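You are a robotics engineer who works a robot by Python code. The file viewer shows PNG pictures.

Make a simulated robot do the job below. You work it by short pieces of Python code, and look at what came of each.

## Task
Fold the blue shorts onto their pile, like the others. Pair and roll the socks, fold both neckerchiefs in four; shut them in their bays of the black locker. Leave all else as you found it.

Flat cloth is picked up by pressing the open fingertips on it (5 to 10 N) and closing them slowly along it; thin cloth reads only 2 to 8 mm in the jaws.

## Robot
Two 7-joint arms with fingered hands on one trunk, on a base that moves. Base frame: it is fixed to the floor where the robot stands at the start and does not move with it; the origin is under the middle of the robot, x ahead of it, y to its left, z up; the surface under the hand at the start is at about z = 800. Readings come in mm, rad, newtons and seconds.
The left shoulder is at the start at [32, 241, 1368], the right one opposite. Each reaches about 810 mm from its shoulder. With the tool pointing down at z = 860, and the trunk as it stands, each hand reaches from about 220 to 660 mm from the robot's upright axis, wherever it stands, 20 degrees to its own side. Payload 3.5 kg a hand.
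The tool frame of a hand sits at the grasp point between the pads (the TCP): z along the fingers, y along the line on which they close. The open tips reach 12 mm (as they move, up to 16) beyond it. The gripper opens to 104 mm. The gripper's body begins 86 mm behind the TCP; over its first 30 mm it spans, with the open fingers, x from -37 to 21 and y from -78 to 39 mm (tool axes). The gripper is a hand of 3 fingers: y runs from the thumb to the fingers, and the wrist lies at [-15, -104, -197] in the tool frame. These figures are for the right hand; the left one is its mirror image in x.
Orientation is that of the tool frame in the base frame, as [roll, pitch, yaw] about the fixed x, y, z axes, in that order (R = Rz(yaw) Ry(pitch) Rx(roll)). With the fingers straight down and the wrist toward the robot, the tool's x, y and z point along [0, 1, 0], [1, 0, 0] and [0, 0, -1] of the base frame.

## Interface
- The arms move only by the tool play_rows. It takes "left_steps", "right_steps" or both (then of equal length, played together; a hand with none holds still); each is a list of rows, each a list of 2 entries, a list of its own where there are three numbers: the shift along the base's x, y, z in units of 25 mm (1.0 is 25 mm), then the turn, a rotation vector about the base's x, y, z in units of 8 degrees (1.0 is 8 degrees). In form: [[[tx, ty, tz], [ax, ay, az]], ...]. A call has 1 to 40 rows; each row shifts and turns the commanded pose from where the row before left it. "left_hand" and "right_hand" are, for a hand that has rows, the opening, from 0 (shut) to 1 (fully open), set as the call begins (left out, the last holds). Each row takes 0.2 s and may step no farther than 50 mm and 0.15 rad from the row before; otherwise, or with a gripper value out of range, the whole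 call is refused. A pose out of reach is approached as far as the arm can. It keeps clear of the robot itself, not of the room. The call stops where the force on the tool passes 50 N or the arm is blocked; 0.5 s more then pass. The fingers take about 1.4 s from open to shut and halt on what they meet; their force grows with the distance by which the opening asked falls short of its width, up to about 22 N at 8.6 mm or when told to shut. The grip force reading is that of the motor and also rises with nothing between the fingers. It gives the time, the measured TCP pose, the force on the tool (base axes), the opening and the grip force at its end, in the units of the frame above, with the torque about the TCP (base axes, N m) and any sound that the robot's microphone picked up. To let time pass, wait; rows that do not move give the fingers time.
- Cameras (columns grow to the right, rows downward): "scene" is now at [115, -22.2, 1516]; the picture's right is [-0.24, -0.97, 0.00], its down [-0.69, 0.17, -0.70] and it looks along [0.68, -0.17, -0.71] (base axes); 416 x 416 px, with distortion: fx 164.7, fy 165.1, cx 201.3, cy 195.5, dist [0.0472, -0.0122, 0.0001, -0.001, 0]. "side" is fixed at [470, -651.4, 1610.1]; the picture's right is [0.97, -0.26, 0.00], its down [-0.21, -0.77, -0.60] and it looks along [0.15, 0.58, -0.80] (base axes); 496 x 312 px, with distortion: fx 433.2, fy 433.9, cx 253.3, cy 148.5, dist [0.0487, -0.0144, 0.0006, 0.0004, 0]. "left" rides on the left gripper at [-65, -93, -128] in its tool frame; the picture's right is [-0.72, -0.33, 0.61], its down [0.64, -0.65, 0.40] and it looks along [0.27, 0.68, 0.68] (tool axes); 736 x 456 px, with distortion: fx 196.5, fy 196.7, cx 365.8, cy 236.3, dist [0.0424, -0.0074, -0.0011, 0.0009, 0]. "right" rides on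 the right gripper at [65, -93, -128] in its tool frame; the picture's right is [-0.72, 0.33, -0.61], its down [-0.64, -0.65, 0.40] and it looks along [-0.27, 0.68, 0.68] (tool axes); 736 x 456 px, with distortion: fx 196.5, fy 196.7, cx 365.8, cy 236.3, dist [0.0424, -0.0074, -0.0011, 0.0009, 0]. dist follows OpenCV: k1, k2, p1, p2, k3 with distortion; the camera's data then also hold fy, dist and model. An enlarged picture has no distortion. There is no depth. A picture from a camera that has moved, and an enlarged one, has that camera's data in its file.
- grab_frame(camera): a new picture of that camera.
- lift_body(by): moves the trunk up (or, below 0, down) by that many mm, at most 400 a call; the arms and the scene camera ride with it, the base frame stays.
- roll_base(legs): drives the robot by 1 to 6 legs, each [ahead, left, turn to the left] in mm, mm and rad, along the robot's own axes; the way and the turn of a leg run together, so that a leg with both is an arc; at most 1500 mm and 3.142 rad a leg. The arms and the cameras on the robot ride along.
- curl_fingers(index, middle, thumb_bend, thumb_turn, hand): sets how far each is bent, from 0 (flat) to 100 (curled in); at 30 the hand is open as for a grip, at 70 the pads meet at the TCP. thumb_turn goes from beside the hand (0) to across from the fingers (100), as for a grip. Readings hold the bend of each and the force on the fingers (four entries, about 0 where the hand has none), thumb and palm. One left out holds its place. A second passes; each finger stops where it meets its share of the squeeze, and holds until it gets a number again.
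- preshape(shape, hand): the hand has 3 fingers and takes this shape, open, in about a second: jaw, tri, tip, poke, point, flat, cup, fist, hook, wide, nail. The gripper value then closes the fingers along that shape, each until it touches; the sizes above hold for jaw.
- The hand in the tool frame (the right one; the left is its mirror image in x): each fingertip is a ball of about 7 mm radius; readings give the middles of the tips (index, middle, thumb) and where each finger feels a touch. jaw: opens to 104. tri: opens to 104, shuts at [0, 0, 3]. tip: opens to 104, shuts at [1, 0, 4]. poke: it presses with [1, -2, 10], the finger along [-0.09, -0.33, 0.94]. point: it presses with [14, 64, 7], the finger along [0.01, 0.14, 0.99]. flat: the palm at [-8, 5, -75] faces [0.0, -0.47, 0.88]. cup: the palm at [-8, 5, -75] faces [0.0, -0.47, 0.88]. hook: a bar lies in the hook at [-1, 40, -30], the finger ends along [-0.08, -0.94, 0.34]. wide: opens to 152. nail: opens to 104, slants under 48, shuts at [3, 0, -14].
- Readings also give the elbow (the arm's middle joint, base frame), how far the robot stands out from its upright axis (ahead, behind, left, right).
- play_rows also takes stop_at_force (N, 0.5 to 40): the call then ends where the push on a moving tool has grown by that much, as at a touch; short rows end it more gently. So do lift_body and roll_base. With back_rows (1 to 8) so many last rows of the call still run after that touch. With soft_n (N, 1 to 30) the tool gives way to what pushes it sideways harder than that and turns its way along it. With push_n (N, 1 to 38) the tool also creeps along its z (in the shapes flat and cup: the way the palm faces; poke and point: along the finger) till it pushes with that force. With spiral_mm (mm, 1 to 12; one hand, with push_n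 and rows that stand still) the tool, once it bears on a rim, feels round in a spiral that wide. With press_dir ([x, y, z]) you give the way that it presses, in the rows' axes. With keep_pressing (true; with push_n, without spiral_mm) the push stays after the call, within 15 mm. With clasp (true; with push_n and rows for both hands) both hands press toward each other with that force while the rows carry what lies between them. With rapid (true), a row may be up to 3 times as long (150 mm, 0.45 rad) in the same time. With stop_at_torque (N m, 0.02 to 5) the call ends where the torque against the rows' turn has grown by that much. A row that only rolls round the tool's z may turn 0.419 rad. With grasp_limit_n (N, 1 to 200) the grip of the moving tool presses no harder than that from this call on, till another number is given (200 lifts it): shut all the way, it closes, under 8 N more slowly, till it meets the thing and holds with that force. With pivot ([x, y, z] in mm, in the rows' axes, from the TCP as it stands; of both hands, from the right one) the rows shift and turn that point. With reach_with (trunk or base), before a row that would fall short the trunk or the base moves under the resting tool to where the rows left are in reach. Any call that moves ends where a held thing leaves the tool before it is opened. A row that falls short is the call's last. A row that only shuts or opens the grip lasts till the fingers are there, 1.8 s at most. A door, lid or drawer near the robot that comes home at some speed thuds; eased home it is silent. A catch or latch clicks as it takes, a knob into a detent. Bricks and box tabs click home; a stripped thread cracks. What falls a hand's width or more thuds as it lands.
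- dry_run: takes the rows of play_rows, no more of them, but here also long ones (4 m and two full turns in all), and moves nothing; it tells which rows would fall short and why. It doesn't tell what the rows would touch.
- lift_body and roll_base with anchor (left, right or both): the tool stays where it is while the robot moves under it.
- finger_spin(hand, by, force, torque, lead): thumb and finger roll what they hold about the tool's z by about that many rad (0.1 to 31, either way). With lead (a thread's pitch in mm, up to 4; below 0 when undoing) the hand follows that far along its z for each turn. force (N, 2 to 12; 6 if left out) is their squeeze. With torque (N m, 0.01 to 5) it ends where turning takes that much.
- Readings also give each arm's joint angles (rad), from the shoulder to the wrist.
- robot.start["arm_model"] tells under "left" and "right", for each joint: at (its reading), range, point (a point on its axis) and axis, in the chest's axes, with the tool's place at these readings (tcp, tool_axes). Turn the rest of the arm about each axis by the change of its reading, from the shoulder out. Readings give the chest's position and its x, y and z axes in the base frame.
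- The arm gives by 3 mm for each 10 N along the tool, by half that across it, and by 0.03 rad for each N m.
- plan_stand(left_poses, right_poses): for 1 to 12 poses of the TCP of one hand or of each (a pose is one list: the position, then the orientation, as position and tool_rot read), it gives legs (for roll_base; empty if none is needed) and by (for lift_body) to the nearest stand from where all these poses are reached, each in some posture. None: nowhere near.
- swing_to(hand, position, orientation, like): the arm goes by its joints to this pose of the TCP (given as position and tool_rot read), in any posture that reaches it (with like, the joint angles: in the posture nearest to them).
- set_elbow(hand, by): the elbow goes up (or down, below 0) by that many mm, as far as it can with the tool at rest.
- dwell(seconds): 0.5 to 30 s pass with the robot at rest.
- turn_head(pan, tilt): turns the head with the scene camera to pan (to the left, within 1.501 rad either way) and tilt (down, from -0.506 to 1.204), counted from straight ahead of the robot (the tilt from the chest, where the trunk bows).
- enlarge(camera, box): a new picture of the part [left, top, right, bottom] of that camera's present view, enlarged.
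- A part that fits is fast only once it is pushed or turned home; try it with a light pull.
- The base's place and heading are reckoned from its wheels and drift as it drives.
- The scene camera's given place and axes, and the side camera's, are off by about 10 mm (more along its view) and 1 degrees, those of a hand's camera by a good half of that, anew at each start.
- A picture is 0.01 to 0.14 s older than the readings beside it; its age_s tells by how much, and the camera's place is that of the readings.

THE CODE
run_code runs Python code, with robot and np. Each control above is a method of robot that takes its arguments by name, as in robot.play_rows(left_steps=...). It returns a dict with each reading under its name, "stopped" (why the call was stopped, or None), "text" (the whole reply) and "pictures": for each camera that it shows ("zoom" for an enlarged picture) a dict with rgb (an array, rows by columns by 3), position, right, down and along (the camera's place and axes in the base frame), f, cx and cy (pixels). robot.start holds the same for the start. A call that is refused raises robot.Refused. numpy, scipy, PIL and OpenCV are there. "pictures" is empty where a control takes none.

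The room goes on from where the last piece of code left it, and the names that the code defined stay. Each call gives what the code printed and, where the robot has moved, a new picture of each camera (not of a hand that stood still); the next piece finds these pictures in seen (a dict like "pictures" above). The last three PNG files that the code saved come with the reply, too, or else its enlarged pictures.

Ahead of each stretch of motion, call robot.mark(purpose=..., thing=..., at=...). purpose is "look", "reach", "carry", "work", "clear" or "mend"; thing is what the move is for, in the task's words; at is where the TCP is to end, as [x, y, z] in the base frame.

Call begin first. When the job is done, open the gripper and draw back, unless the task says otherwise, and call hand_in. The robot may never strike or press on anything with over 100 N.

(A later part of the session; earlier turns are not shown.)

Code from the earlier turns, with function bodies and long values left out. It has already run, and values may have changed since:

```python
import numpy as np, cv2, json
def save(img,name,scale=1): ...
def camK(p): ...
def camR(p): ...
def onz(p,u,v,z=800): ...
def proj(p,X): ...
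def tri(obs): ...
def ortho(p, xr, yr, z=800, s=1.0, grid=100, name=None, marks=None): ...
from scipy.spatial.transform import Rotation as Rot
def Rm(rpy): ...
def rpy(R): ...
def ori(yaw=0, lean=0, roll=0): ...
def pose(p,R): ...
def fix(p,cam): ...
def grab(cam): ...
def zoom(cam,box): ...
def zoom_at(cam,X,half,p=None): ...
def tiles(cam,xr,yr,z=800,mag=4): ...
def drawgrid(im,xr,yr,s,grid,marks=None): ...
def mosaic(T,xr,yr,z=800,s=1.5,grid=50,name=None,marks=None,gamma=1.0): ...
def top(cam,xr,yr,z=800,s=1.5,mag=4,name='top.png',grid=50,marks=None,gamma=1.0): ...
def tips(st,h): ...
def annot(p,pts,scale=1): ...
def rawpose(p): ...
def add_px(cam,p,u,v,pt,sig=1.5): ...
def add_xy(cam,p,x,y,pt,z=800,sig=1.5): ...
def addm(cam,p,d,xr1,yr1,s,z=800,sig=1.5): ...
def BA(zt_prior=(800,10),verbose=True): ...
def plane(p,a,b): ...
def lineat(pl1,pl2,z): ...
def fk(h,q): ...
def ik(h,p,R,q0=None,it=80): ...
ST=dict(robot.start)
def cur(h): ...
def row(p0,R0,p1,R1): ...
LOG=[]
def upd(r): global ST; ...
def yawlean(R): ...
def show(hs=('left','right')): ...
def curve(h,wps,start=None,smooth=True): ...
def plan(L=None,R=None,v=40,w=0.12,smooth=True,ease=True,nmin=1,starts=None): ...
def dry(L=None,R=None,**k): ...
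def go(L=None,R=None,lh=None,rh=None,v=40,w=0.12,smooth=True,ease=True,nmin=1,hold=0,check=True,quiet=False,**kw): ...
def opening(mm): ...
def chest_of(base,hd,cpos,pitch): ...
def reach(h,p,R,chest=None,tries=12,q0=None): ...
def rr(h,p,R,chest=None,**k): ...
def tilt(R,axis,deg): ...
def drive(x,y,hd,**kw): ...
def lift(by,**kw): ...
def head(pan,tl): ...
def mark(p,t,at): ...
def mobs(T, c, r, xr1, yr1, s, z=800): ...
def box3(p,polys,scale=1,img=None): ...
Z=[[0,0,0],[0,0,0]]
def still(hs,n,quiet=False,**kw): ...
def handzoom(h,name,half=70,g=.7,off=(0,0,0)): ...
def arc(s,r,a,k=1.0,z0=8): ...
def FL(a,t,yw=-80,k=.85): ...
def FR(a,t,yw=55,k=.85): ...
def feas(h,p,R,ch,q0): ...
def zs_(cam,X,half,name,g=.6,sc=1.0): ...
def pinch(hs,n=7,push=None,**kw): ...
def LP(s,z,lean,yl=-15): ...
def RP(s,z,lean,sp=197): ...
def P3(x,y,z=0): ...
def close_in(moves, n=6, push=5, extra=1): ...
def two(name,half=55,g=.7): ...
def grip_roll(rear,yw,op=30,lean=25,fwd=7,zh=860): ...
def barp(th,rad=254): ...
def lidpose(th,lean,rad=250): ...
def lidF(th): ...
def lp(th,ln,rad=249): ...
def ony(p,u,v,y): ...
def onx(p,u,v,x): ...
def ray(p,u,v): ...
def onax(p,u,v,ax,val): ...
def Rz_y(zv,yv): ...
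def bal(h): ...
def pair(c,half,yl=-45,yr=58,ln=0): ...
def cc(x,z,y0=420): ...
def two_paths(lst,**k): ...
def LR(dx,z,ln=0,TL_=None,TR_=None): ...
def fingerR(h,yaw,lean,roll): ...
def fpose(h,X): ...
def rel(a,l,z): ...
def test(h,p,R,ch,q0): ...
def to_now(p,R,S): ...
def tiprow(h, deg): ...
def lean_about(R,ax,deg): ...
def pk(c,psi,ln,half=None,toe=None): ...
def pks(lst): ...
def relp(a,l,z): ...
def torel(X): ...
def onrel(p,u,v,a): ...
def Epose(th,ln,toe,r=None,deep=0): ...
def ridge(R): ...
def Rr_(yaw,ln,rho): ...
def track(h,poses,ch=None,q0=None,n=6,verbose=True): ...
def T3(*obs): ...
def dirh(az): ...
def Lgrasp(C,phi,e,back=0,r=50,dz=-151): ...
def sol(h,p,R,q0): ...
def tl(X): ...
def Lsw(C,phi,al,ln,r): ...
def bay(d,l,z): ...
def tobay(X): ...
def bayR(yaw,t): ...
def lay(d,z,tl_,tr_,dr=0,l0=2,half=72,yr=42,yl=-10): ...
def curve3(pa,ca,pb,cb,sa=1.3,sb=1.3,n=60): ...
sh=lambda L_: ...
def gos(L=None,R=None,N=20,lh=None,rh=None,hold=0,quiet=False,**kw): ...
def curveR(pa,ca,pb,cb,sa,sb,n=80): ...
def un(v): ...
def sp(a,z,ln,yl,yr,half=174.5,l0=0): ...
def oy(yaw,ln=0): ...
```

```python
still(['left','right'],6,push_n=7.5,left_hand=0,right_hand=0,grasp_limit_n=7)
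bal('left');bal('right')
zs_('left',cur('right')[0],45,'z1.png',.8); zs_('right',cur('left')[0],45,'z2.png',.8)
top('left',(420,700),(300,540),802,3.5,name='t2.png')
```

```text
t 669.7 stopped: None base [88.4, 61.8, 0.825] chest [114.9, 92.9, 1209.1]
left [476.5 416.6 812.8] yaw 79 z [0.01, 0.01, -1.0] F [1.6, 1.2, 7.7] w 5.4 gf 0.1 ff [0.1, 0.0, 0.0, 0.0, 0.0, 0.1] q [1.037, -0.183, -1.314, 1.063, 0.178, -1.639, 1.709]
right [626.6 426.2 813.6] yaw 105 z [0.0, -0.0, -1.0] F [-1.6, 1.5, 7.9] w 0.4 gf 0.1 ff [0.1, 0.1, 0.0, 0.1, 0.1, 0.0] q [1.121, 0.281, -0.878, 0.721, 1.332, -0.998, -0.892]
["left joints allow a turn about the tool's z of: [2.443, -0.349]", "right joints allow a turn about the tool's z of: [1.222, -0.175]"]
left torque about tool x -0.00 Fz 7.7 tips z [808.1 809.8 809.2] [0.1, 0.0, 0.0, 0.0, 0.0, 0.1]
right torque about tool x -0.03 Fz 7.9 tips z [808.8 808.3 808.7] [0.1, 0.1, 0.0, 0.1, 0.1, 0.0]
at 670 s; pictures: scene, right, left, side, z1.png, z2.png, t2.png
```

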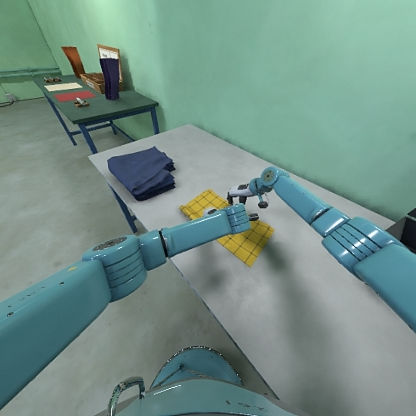

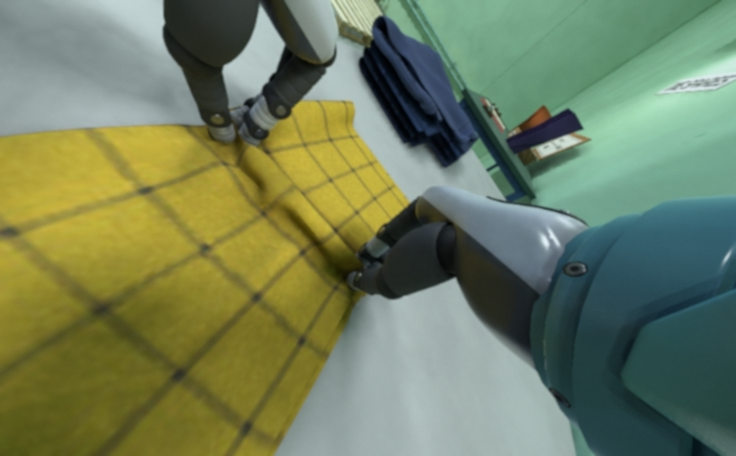

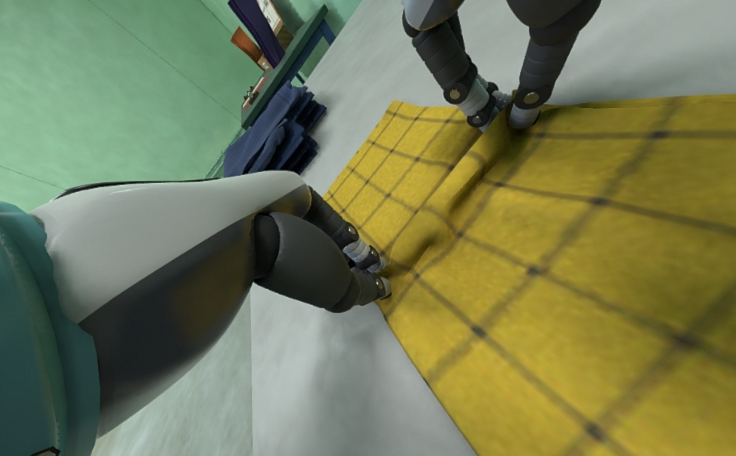

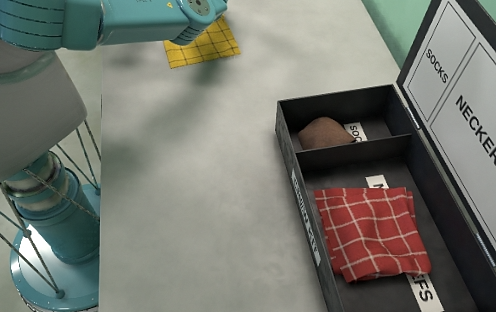

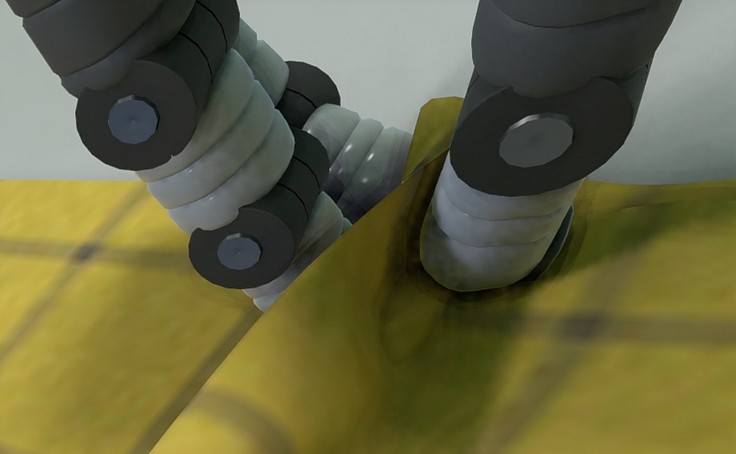

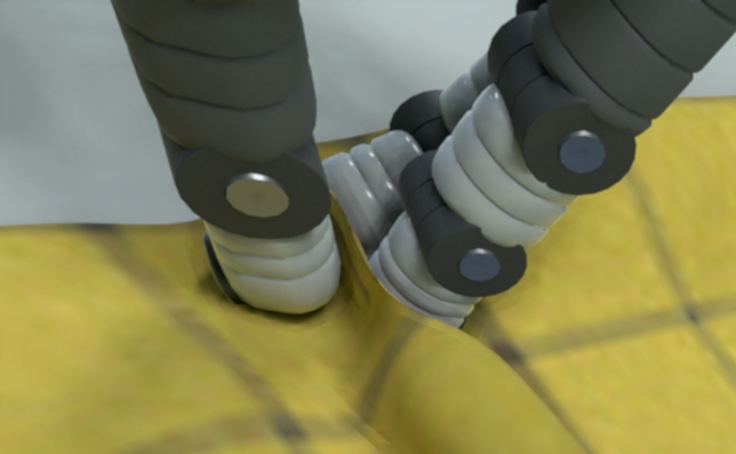

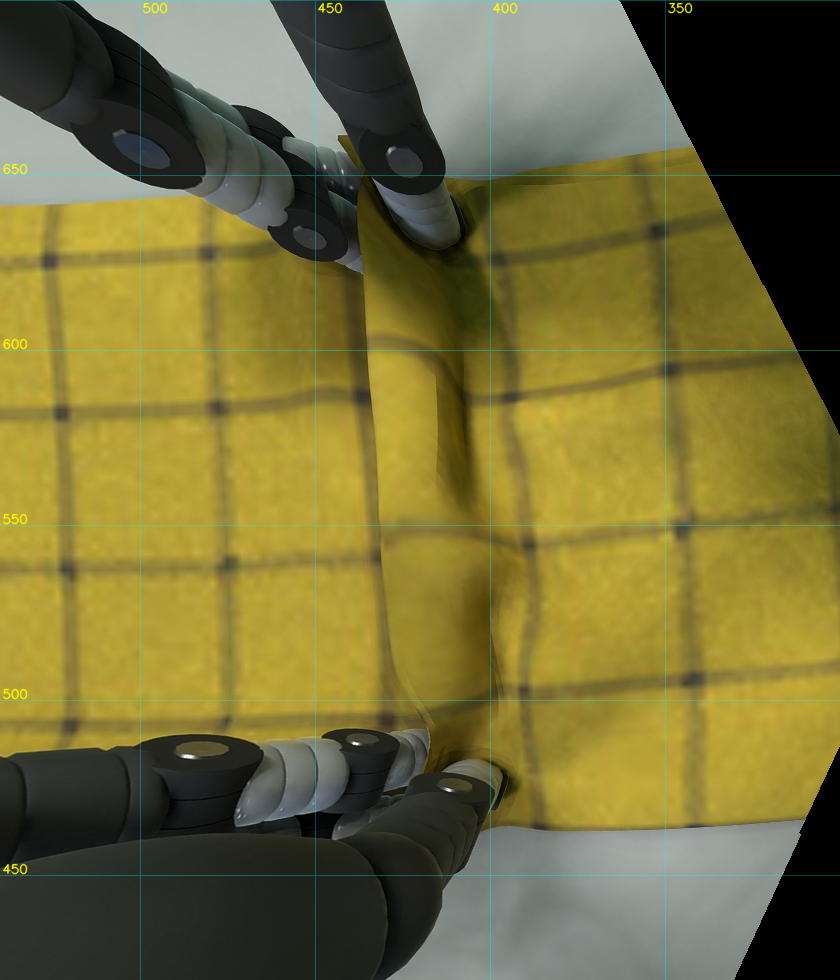

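```python
still(['left','right'],3,push_n=7,left_hand=0,right_hand=0,grasp_limit_n=14)
still(['left','right'],3,push_n=5,left_hand=0,right_hand=0,grasp_limit_n=200)
zs_('left',cur('right')[0],35,'z1.png',.7); zs_('right',cur('left')[0],35,'z2.png',.7); zs_('left',cur('left')[0],45,'z3.png',.7)
```

```text
t 671.3 stopped: None base [88.4, 61.8, 0.825] chest [115.0, 92.8, 1209.1]
left [475.9 415.8 813.8] yaw 79 z [0.01, 0.01, -1.0] F [1.6, 1.4, 6.2] w 0.0 gf 14.3 ff [0.0, 0.0, 0.0, 0.1, 0.0, 0.0] q [1.038, -0.185, -1.312, 1.061, 0.183, -1.642, 1.703]
right [626.3 425.6 814.2] yaw 105 z [0.01, -0.01, -1.0] F [-1.9, -0.9, 7.5] w 0.1 gf 13.7 ff [0.0, 0.0, 0.0, 0.2, 0.1, 0.0] q [1.121, 0.284, -0.88, 0.728, 1.326, -1.002, -0.883]
["left joints allow a turn about the tool's z of: [2.443, -0.349]", "right joints allow a turn about the tool's z of: [1.222, -0.175]"]
t 672.1 stopped: None base [88.4, 61.8, 0.825] chest [115.2, 92.9, 1209.0]
left [476.4 415.5 814. ] yaw 79 z [0.01, 0.0, -1.0] F [1.1, 0.4, 4.2] w 0.0 gf 21.5 ff [0.0, 0.0, 0.0, 0.0, 0.0, 0.0] q [1.038, -0.185, -1.311, 1.061, 0.183, -1.642, 1.703]
right [625.9 425.6 814.5] yaw 105 z [0.0, -0.01, -1.0] F [-2.8, 0.4, 6.1] w 0.1 gf 22.3 ff [0.0, 0.0, 0.1, 0.0, 0.0, 0.0] q [1.121, 0.286, -0.88, 0.731, 1.325, -1.004, -0.88]
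["left joints allow a turn about the tool's z of: [2.443, -0.349]", "right joints allow a turn about the tool's z of: [1.222, -0.175]"]
at 672 s; pictures: scene, side, z1.png, z2.png, z3.png
```

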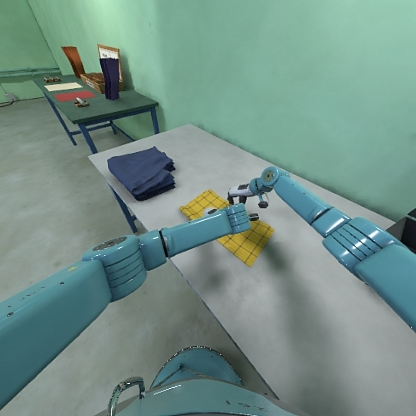

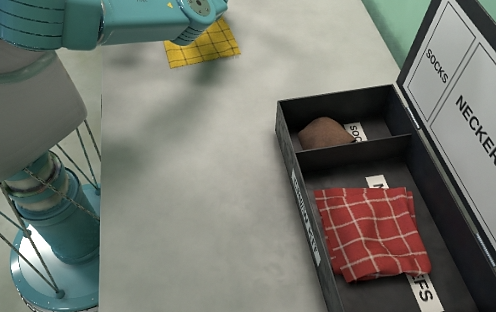

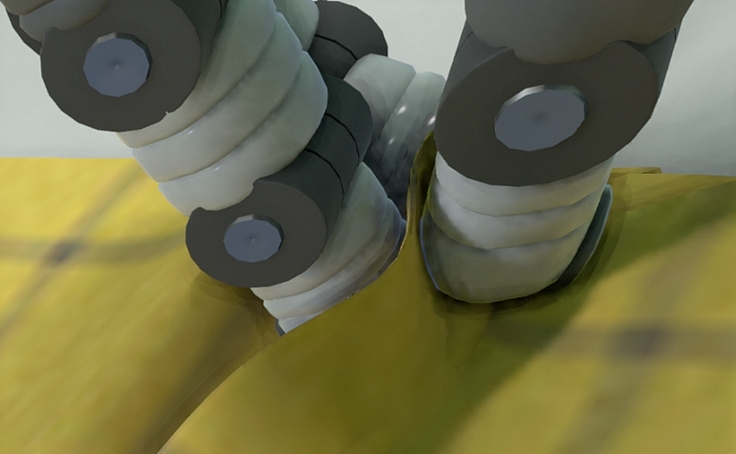

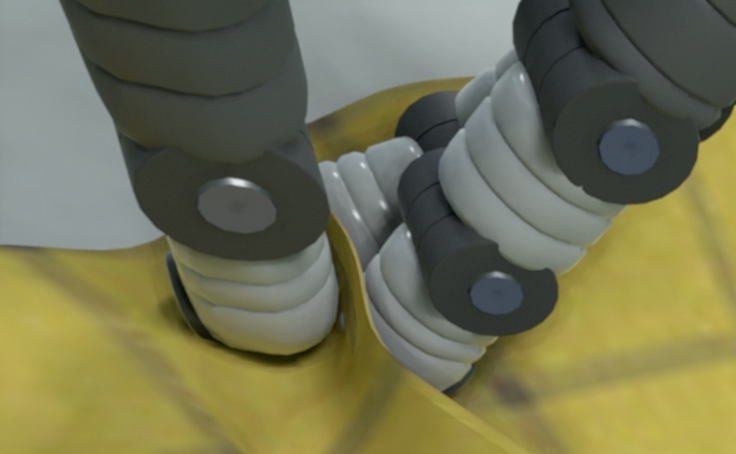

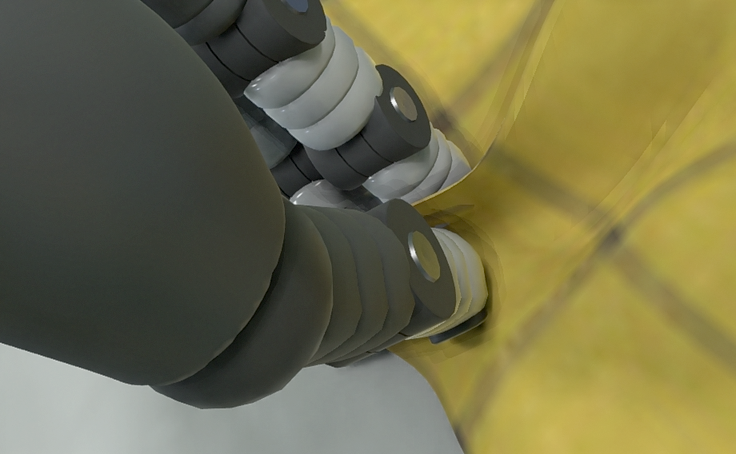

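```python
mark('work','yellow neckerchief: second fold by lifting the middle line',(480,416,850))
gos(L=[((479,416,850),ori(79,0.8))],R=[((623,425,850),ori(105,0.8))],N=7,hold=1)
zs_('left',cur('right')[0]-[0,0,10],55,'z1.png',.7); zs_('right',cur('left')[0]-[0,0,10],55,'z2.png',.7); zs_('side',np.array([550,400,830.]),40,'z3.png',.7)
```

```text
t 674.0 stopped: None base [88.4, 61.8, 0.825] chest [116.8, 93.8, 1209.3]
left [477.8 417.1 846.6] yaw 79 z [-0.01, 0.01, -1.0] F [0.7, 0.0, 0.3] w 0.0 gf 22.0 ff [0.1, 0.0, 0.0, 0.0, 0.0, 0.1] q [1.211, -0.154, -1.477, 1.138, 0.433, -1.693, 1.81]
right [626.5 422.7 846.4] yaw 105 z [0.0, 0.01, -1.0] F [0.1, 0.2, 0.9] w 0.1 gf 21.9 ff [0.1, 0.0, 0.0, 0.0, 0.1, 0.1] q [1.126, 0.356, -0.88, 0.895, 1.312, -1.052, -0.77]
["left joints allow a turn about the tool's z of: [2.443, -0.349]", "right joints allow a turn about the tool's z of: [1.047, -0.175]"]
at 674 s; pictures: scene, right, left, side, z1.png, z2.png, z3.png
```

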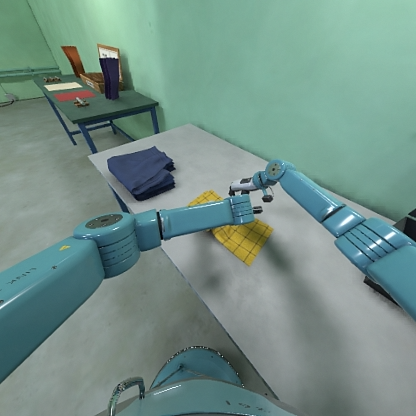

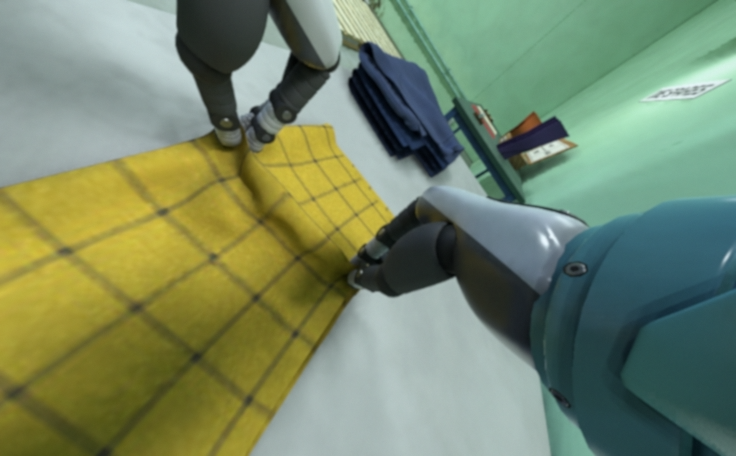

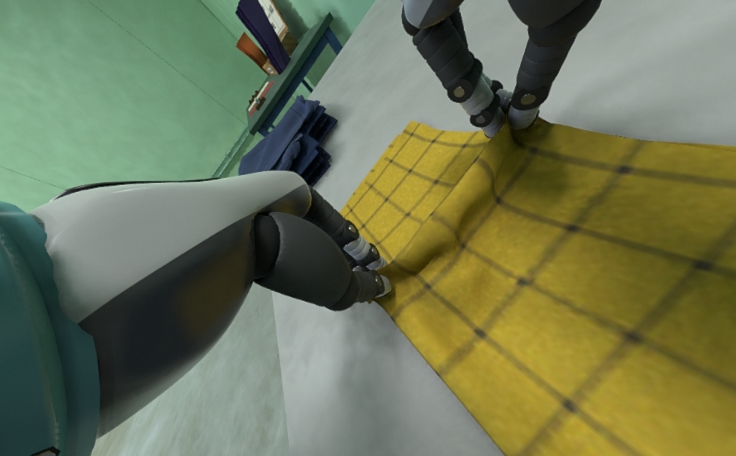

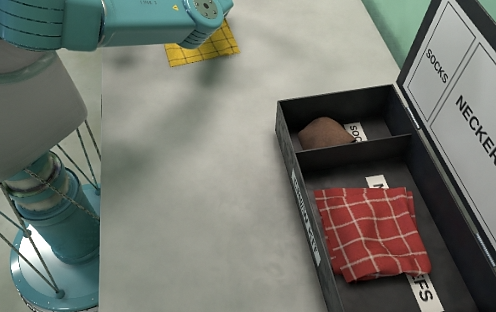

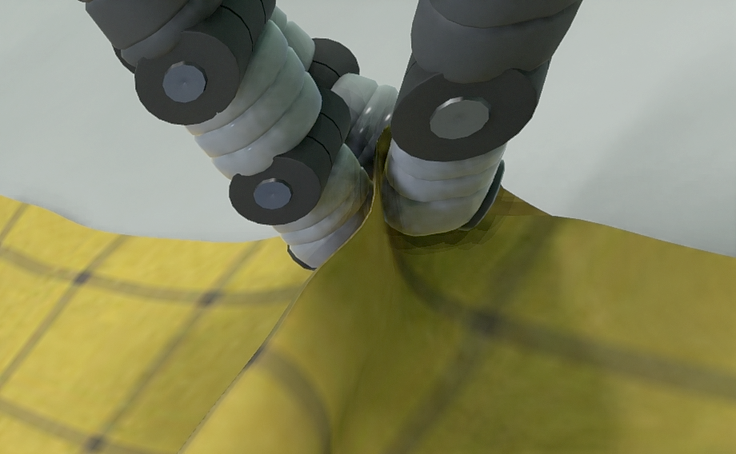

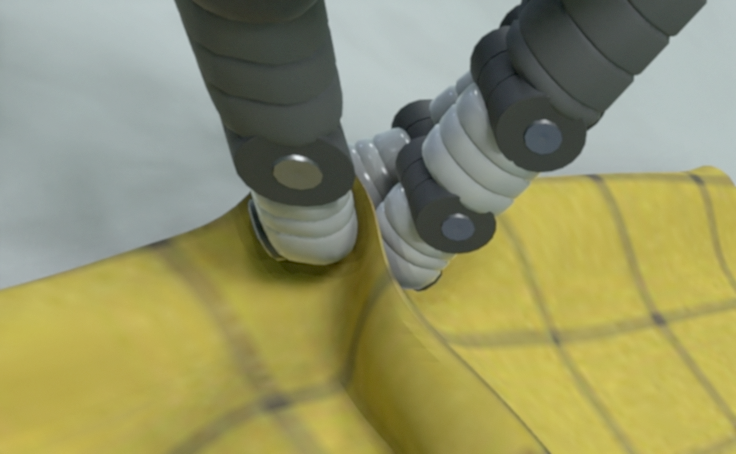

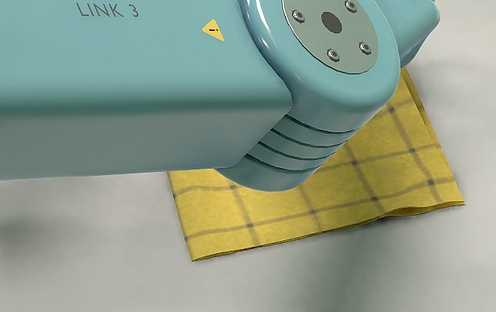

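```python
pl,_=cur('left');pr,_=cur('right'); c0=(pl+pr)/2; d=pl-pr; half=np.linalg.norm(d)/2; psi0=np.degrees(np.arctan2(d[1],d[0]))%360-90; print(c0,half,psi0)
bx,by,bh=ST['robot x, y, heading']; hd=np.degrees(bh); fw=np.array([np.cos(bh),np.sin(bh),0]); lf=np.array([-np.sin(bh),np.cos(bh),0]); print(hd,torel(c0))
PK=dict(half=73.5,toe=(-13,13))
for i in (230,241,242,243):
    l=LOG[i]; b=l['robot x, y, heading']; 
    for h in('left','right'):
        p=np.array(l[h+'_position']);Rz=Rot.from_euler('z',-b[2]).as_matrix(); print(i,h,(Rz@(p-[b[0],b[1],0])).round(),(Rz@Rm(l[h+'_tool_rot']))[:,2].round(2),l[h+'_joint angles'],l['chest position'][2])
path=[((c0[0],c0[1],920),psi0,4),((c0[0],c0[1],1000),psi0-3,16),(relp(575,-60,1070),hd+24,33),(relp(590,0,1130),hd,45)]
Lp,Rp=pks(path); track('left',Lp);track('right',Rp)
```

```text
[552.1 419.9 846.5] 74.40277212577499 92.15672366449414
47.26901809829291 [577.7 -97.7 846.5]
230 left [ 609.   71. 1135.] [ 0.8  0.  -0.6] [2.028, 0.508, -2.025, 2.033, 0.098, -1.292, 1.763] 1209.4
230 right [ 611.  -72. 1135.] [ 0.8  0.  -0.6] [0.862, 0.204, -0.66, 2.023, -0.227, -1.21, 0.511] 1209.4
241 left [ 551.   73. 1125.] [ 0.7 -0.1 -0.7] [2.232, 0.41, -2.173, 2.236, 0.328, -1.492, 2.175] 1207.9
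241 right [ 547.  -72. 1125.] [ 0.2  0.5 -0.8] [1.225, 0.639, -0.745, 1.637, 1.78, -1.026, -0.632] 1207.9
242 left [ 547.   78. 1126.] [ 0.7 -0.1 -0.7] [2.232, 0.414, -2.175, 2.236, 0.328, -1.491, 2.175] 1208.0
242 right [ 545.  -70. 1126.] [ 0.2  0.5 -0.8] [1.225, 0.639, -0.744, 1.637, 1.78, -1.028, -0.634] 1208.0
243 left [ 607.   86. 1124.] [ 0.7  0.  -0.7] [2.227, 0.405, -2.203, 2.002, 0.361, -1.248, 2.016] 1207.7
243 right [ 627.  -56. 1123.] [ 0.6  0.  -0.8] [1.395, 0.497, -0.993, 1.726, 0.796, -1.042, 0.03] 1207.7
   l err 0 [1.32, -0.15, -1.43, 1.26, 0.47, -1.86, 1.79] marg 0.14 j6 elbow [337, 170, 1103]
   l err 0 [1.55, -0.17, -1.56, 1.36, 0.57, -1.98, 1.82] marg 0.03 j6 elbow [352, 163, 1165]
   l err 0 [1.73, 0.1, -1.69, 1.81, 0.43, -1.91, 1.7] marg 0.10 j6 elbow [365, 243, 1214]
   l err 0 [1.86, 0.58, -1.78, 2.08, 0.18, -1.32, 1.55] marg 0.44 j4 elbow [327, 383, 1245]
   r err 0 [1.17, 0.45, -0.85, 1.11, 1.33, -1.13, -0.64] marg 0.85 j2 elbow [316, -351, 1081]
   r err 0 [1.13, 0.59, -0.74, 1.39, 1.35, -1.06, -0.51] marg 0.94 j6 elbow [296, -389, 1084]
   r err 0 [0.96, 0.66, -0.66, 1.9, 0.76, -0.91, 0.19] marg 0.61 j4 elbow [264, -410, 1056]
   r err 0 [0.96, 0.31, -0.75, 2.09, -0.1, -1.36, 0.6] marg 0.43 j4 elbow [294, -312, 1025]
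at 674 s; pictures: none, as the robot has not moved
```

```python
PK=dict(half=74.0,toe=(-13,13))
path=[((c0[0],c0[1],920),psi0,7),((c0[0],c0[1],1010),psi0-1,24)]
Lp,Rp=pks(path); track('left',Lp);track('right',Rp)
mark('work','yellow neckerchief: second fold by lifting the middle line',Lp[-1][0])
gos(L=Lp,R=Rp,N=18,hold=1)
zs_('scene',(cur('left')[0]+cur('right')[0])/2-[0,0,90],45,'z3.png',.7)
```

```text
l err 0 [1.32, -0.16, -1.46, 1.26, 0.44, -1.88, 1.8] marg 0.13 j6 elbow [336, 165, 1103]
   l err 0 [1.69, -0.25, -1.76, 1.32, 0.72, -1.98, 1.96] marg 0.03 j6 elbow [347, 139, 1200]
   r err 0 [1.13, 0.47, -0.82, 1.15, 1.34, -1.09, -0.66] marg 0.88 j2 elbow [309, -358, 1075]
   r err 0 [1.06, 0.61, -0.67, 1.43, 1.43, -0.97, -0.63] marg 1.01 j2 elbow [284, -396, 1071]
t 678.1 stopped: None base [88.5, 61.8, 0.825] chest [115.7, 93.2, 1209.7]
left [ 478.8  416.7 1009.1] yaw 77 z [-0.01, 0.4, -0.91] F [-0.4, -0.1, -0.5] w 0.0 gf 22.1 ff [0.0, 0.0, 0.1, 0.0, 0.1, 0.0] q [1.635, -0.244, -1.698, 1.316, 0.627, -2.007, 1.904]
right [ 626.   421.7 1010.8] yaw 106 z [-0.01, 0.41, -0.91] F [0.4, 0.1, 0.5] w 0.1 gf 22.1 ff [0.1, 0.0, 0.0, 0.0, 0.0, 0.0] q [1.049, 0.592, -0.649, 1.414, 1.433, -0.981, -0.648]
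["left joints allow a turn about the tool's z of: [2.967, -0.349]", "right joints allow a turn about the tool's z of: [1.047, -1.047]"]
at 678 s; pictures: scene, right, left, side, z3.png
```

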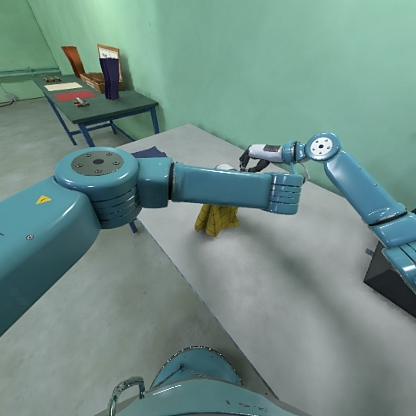

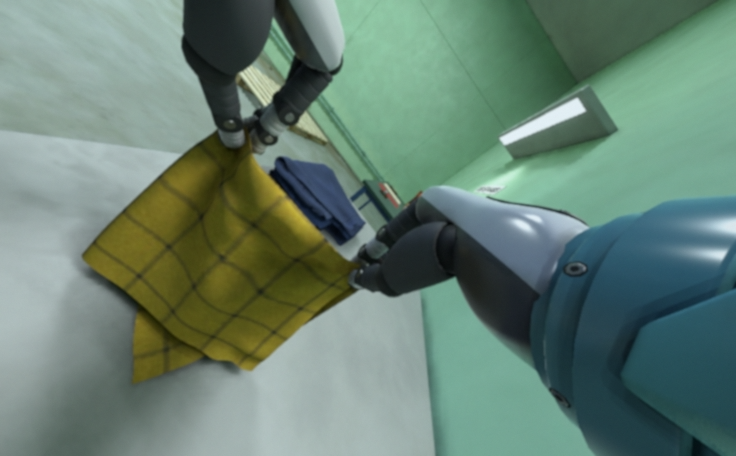

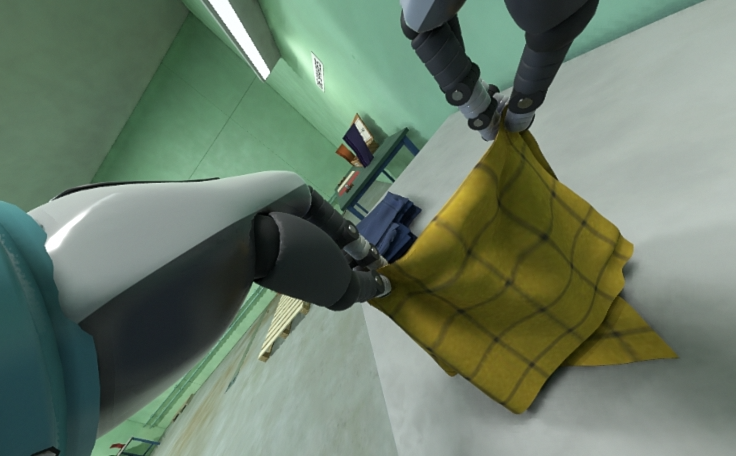

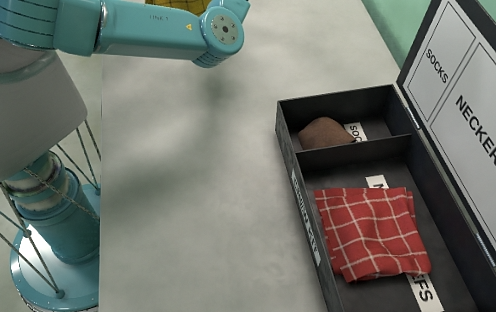

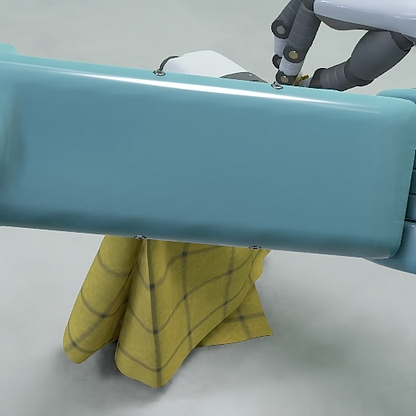

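```python
zs_('left',cur('right')[0]-[0,0,30],55,'z1.png',.6); zs_('left',np.array([580,410,850.]),90,'z2.png',.6); zs_('right',np.array([570,410,870.]),110,'z3.png',.6)
```

```text
at 683 s; pictures: z1.png, z2.png, z3.png
```

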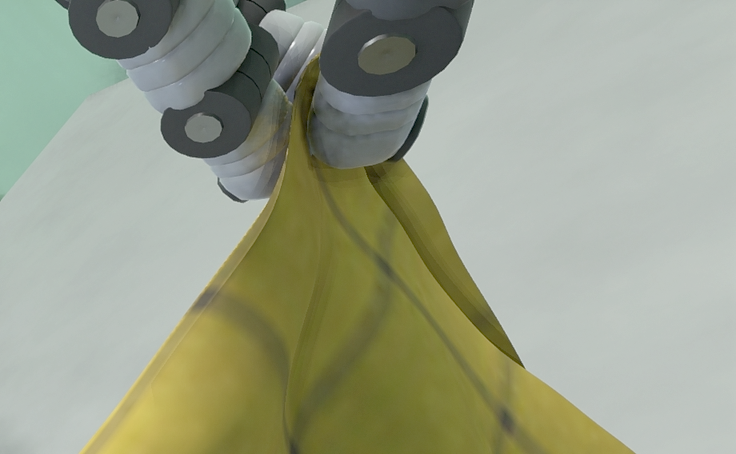

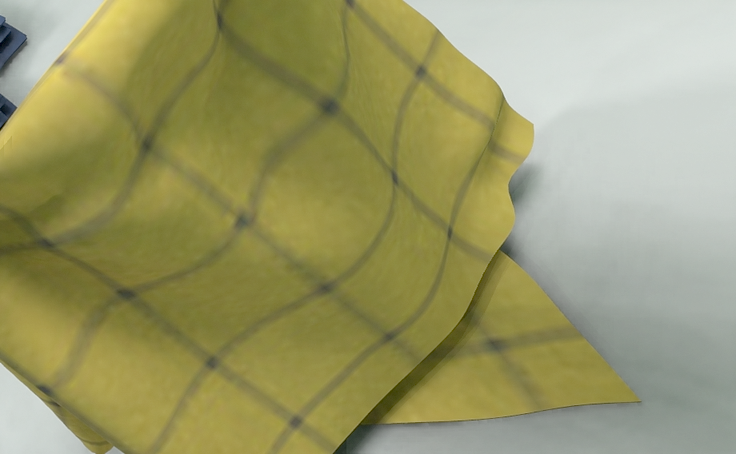

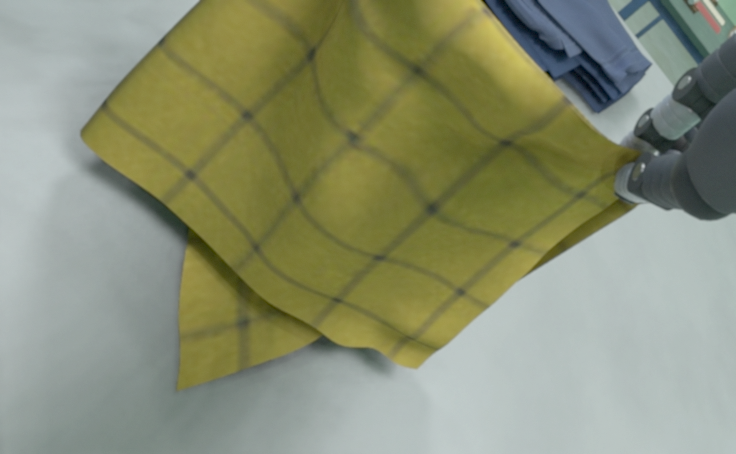

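```python
for i in range(230,242):
    l=LOG[i]; b=l['robot x, y, heading']; s=''
    for h in('left','right'):
        p=np.array(l[h+'_position']);Rz=Rot.from_euler('z',-b[2]).as_matrix(); R=Rz@Rm(l[h+'_tool_rot'])
        s+=' %s %s z%s y%s w%.0f'%(h[0],(Rz@(p-[b[0],b[1],0])).round().astype(int).tolist(),R[:,2].round(2).tolist(),R[:,1].round(2).tolist(),l[h+'_grip_width'])
    print(i,s)
```

```text
230  l [609, 71, 1135] z[0.77, 0.0, -0.64] y[0.62, -0.24, 0.75] w2 r [611, -72, 1135] z[0.77, 0.0, -0.64] y[0.62, 0.21, 0.75] w4
231  l [615, -8, 1013] z[0.14, -0.87, -0.46] y[0.99, 0.12, 0.07] w2 r [611, -71, 1136] z[0.77, -0.16, -0.62] y[0.63, 0.39, 0.67] w4
232  l [614, -7, 1012] z[0.14, -0.87, -0.47] y[0.99, 0.12, 0.07] w50 r [609, -70, 1135] z[0.77, -0.16, -0.62] y[0.63, 0.39, 0.67] w4
233  l [563, 225, 1010] z[-0.2, -0.89, -0.42] y[0.98, -0.21, -0.02] w50 r [481, 18, 1140] z[-0.1, 0.57, -0.82] y[-0.55, 0.66, 0.52] w4
234  l [470, 107, 1027] z[-0.75, -0.47, -0.47] y[0.53, -0.85, 0.0] w100 r [378, 53, 1149] z[-0.29, 0.5, -0.82] y[-0.74, 0.43, 0.52] w4
235  l [418, 71, 998] z[-0.79, -0.49, -0.36] y[0.53, -0.85, 0.0] w100 r [379, 53, 1149] z[-0.29, 0.5, -0.82] y[-0.74, 0.43, 0.52] w4
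236  l [418, 71, 998] z[-0.79, -0.49, -0.36] y[0.52, -0.85, 0.0] w12 r [379, 53, 1149] z[-0.29, 0.5, -0.82] y[-0.74, 0.43, 0.52] w4
237  l [418, 71, 998] z[-0.79, -0.49, -0.36] y[0.52, -0.85, 0.0] w0 r [379, 53, 1149] z[-0.29, 0.5, -0.82] y[-0.74, 0.43, 0.52] w4
238  l [430, 80, 1004] z[-0.79, -0.49, -0.36] y[0.53, -0.85, 0.0] w30 r [379, 53, 1149] z[-0.29, 0.5, -0.82] y[-0.74, 0.43, 0.52] w4
239  l [429, 81, 1011] z[-0.79, -0.49, -0.36] y[0.52, -0.85, 0.0] w0 r [379, 53, 1149] z[-0.29, 0.5, -0.82] y[-0.74, 0.43, 0.52] w4
240  l [429, 81, 1011] z[-0.79, -0.49, -0.36] y[0.52, -0.85, 0.0] w0 r [379, 53, 1149] z[-0.29, 0.5, -0.82] y[-0.74, 0.43, 0.52] w4
241  l [551, 73, 1125] z[0.7, -0.05, -0.71] y[0.72, -0.0, 0.7] w0 r [547, -72, 1125] z[0.2, 0.5, -0.85] y[0.19, 0.83, 0.53] w4
at 683 s; pictures: none, as the robot has not moved
```

```python
B3=Rot.from_euler('z',hd,degrees=True).as_matrix()
def pair(cL,psi,lnL,phi,lnR,rad=146,toe=(-13,13),phiL=0,dphi=0):
    a=np.radians(psi); n=np.array([np.cos(a),np.sin(a),0]); l=np.array([-np.sin(a),np.cos(a),0]); cL=np.array(cL,float)
    RL=lean_about(lean_about(ori(psi+toe[0],0),-l,lnL),n,phiL)
    Q=Rot.from_rotvec(n*np.radians(phi)).as_matrix()
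    return (cL,RL),(cL+Q@(-l*rad),lean_about(Q@lean_about(ori(psi+toe[1],0),-l,lnR),n,dphi))
print(torel(cur('left')[0]),torel(cur('right')[0]))
def pairs(lst):
    a=[pair(*x[0],**x[1]) if isinstance(x[1],dict) else pair(*x) for x in lst]; return [x[0] for x in a],[x[1] for x in a]
for psiF in (0,15):
    print('psi',psiF)
    lst=[(relp(550,-20,1075),hd+32,36,6,28),(relp(570,20,1125),hd+psiF+10,44,25,24),(relp(570,40,1140),hd+psiF,45,50,15),(relp(570,40,1140),hd+psiF,45,75,8)]
    Lp,Rp=pairs(lst); track('left',Lp);track('right',Rp)
```

```text
[ 525.5  -45.9 1009.1] [ 629.1 -150.6 1010.8]
psi 0
   l err 0 [1.84, -0.11, -1.81, 1.57, 0.6, -1.93, 1.85] marg 0.07 j6 elbow [355, 180, 1243]
   l err 0 [2.0, 0.24, -1.9, 1.96, 0.38, -1.61, 1.77] marg 0.39 j6 elbow [349, 287, 1287]
   l err 0 [2.05, 0.43, -1.93, 2.09, 0.28, -1.39, 1.73] marg 0.42 j4 elbow [332, 343, 1296]
   l err 0 [2.05, 0.43, -1.93, 2.09, 0.28, -1.39, 1.73] marg 0.42 j4 elbow [332, 343, 1296]
   r err 0 [1.04, 0.64, -0.62, 1.62, 1.2, -0.91, -0.19] marg 0.90 j4 elbow [277, -404, 1071]
   r err 0 [0.87, 0.56, -0.54, 1.92, 0.7, -1.03, 0.62] marg 0.60 j4 elbow [258, -387, 1031]
   r err 0 [0.63, 0.4, -0.46, 1.93, 0.61, -0.88, 0.89] marg 0.58 j4 elbow [221, -344, 972]
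   r err 0 [0.57, 0.34, -0.57, 1.66, 1.11, -0.39, 0.65] marg 0.74 j2 elbow [210, -325, 957]
psi 15
   l err 0 [1.84, -0.11, -1.81, 1.57, 0.6, -1.93, 1.85] marg 0.07 j6 elbow [355, 180, 1243]
   l err 0 [1.96, 0.06, -1.87, 1.78, 0.5, -1.86, 1.8] marg 0.15 j6 elbow [355, 234, 1280]
   l err 0 [2.02, 0.24, -1.89, 1.97, 0.42, -1.7, 1.77] marg 0.31 j6 elbow [347, 289, 1295]
   l err 0 [2.02, 0.24, -1.89, 1.97, 0.42, -1.7, 1.77] marg 0.31 j6 elbow [347, 289, 1295]
   r err 0 [1.04, 0.64, -0.62, 1.62, 1.2, -0.91, -0.19] marg 0.90 j4 elbow [277, -404, 1071]
   r err 0 [1.02, 0.53, -0.6, 1.57, 1.18, -0.91, 0.12] marg 0.93 j2 elbow [287, -378, 1059]
   r err 0 [0.82, 0.45, -0.53, 1.62, 1.19, -0.79, 0.4] marg 0.85 j2 elbow [259, -356, 1009]
   r err 0 [0.7, 0.24, -0.44, 1.35, 1.67, -0.74, 0.03] marg 0.64 j2 elbow [245, -298, 973]
at 683 s; pictures: none, as the robot has not moved
```

```python
lst=[(relp(550,-20,1075),hd+32,36,6,28),(relp(570,20,1125),hd+10,44,25,24),(relp(570,40,1140),hd,45,50,15)]
Lp,Rp=pairs(lst)
mark('mend','yellow neckerchief: inner layer slipped from the pinch',Rp[-1][0])
gos(L=Lp,R=Rp,N=22,hold=2)
cL=cur('left')[0]
zs_('scene',cL-[0,0,130],50,'z1.png',.6,1.6); zs_('right',cL-[0,0,170],150,'z2.png',.6); zs_('left',cL-[0,0,150],130,'z3.png',.6)
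```

```text
t 687.9 stopped: None base [88.4, 61.8, 0.825] chest [117.0, 93.1, 1209.1]
left [ 445.6  509.4 1141. ] yaw 30 z [0.48, 0.52, -0.71] F [0.7, 0.9, -0.8] w 0.0 gf 22.0 ff [0.0, 0.0, 0.0, 0.0, 0.0, 0.0] q [1.883, 0.471, -1.756, 2.089, 0.223, -1.436, 1.562]
right [ 513.   443.6 1027. ] yaw 45 z [-0.37, 0.69, -0.63] F [-0.9, -0.2, 0.1] w 0.1 gf 22.3 ff [0.0, 0.0, 0.1, 0.1, 0.1, 0.0] q [0.635, 0.408, -0.473, 1.936, 0.613, -0.883, 0.899]
["left joints allow a turn about the tool's z of: [1.222, -1.571]", "right joints allow a turn about the tool's z of: [2.443, -0.524]"]
at 688 s; pictures: scene, right, left, side, z1.png, z2.png, z3.png
```

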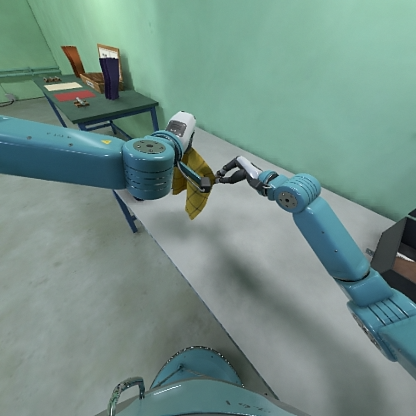

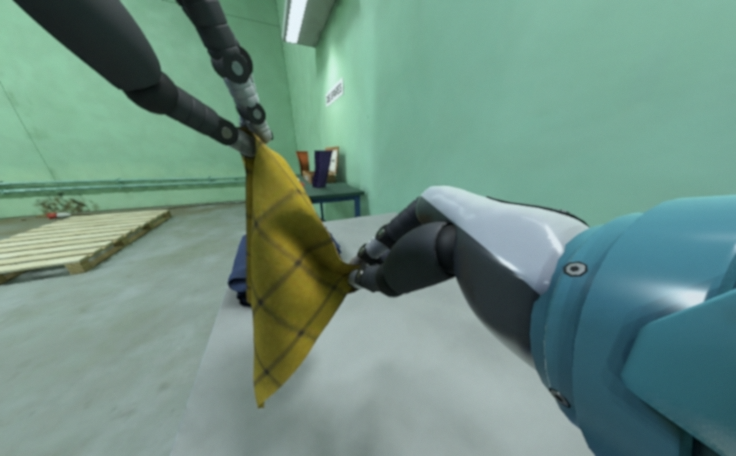

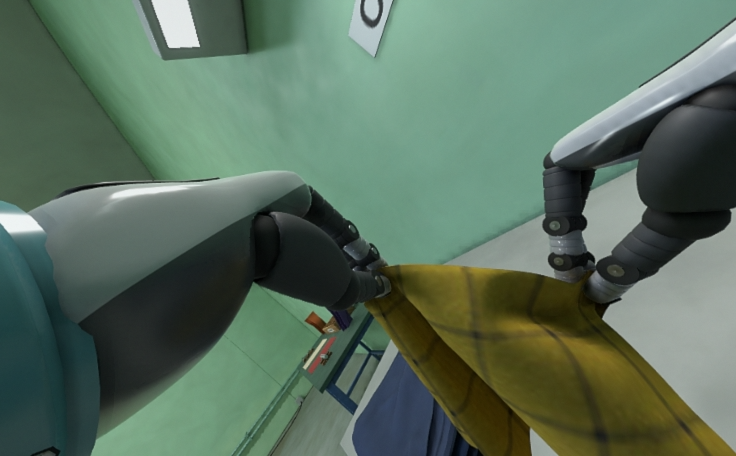

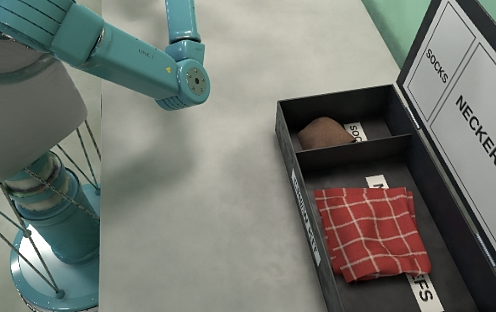

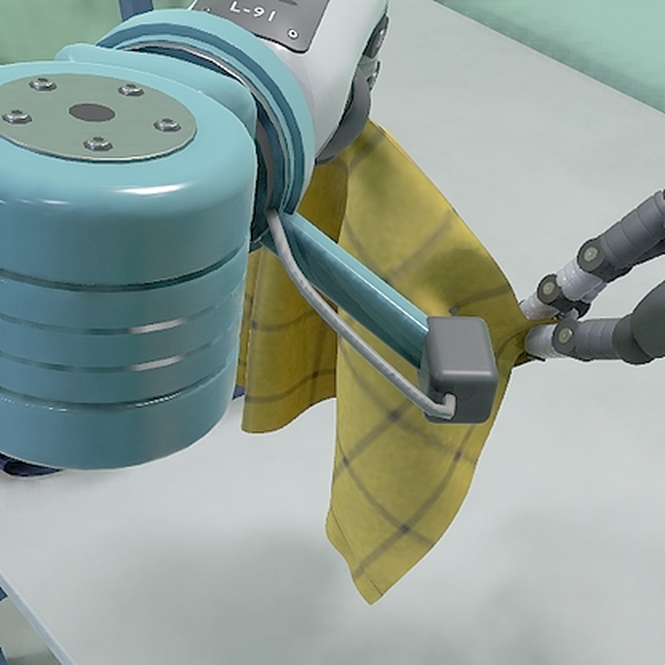

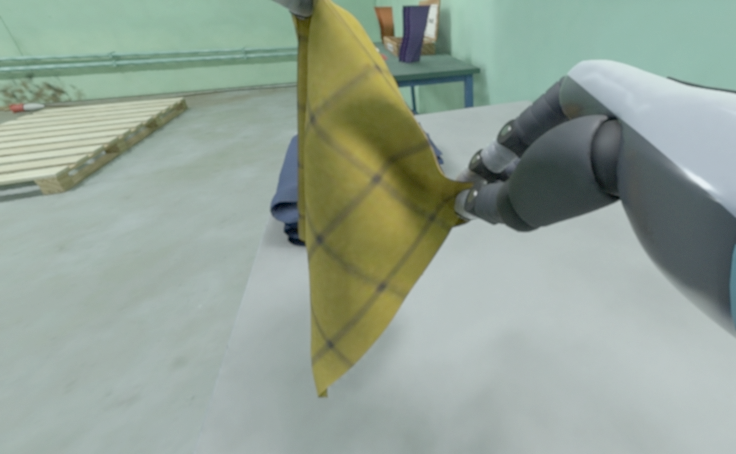

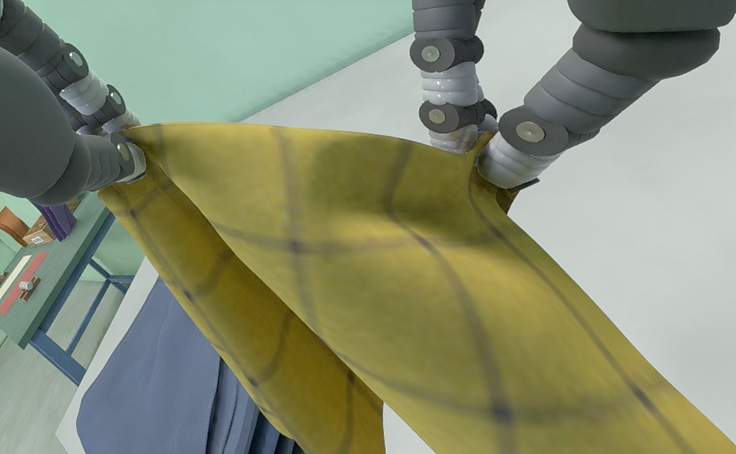

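```python
cLr=relp(570,40,1140)
a=[pair(cLr,hd,45,60,10,rad=146,dphi=8),pair(cLr,hd,45,70,5,rad=146,dphi=16)]
Rp=[x[1] for x in a]; track('right',Rp)
mark('mend','yellow neckerchief: inner layer slipped from the pinch',Rp[-1][0])
gos(R=Rp,N=9,hold=2)
cL=cur('left')[0]
zs_('scene',cL-[0,0,150],45,'z1.png',.6,1.6); zs_('right',cL-[0,0,200],110,'z2.png',.55,1.4); zs_('left',cL-[0,0,150],100,'z3.png',.6)
```

```text
r err 0 [0.56, 0.39, -0.48, 1.78, 0.94, -0.55, 0.78] marg 0.73 j4 elbow [207, -343, 961]
   r err 0 [0.54, 0.31, -0.51, 1.55, 1.77, -0.38, 0.09] marg 0.71 j2 elbow [203, -319, 950]
t 690.5 stopped: None base [88.4, 61.8, 0.825] chest [117.1, 93.2, 1208.6]
right [ 482.4  474.5 1002.7] yaw 43 z [-0.67, 0.74, -0.07] F [0.0, -0.7, -0.2] w 0.1 gf 22.1 ff [0.0, 0.0, 0.0, 0.0, 0.0, 0.1] q [0.541, 0.321, -0.522, 1.552, 1.782, -0.368, 0.093]
["right joints allow a turn about the tool's z of: [0.0, 0.0]"]
at 691 s; pictures: scene, right, side, z1.png, z2.png, z3.png
```

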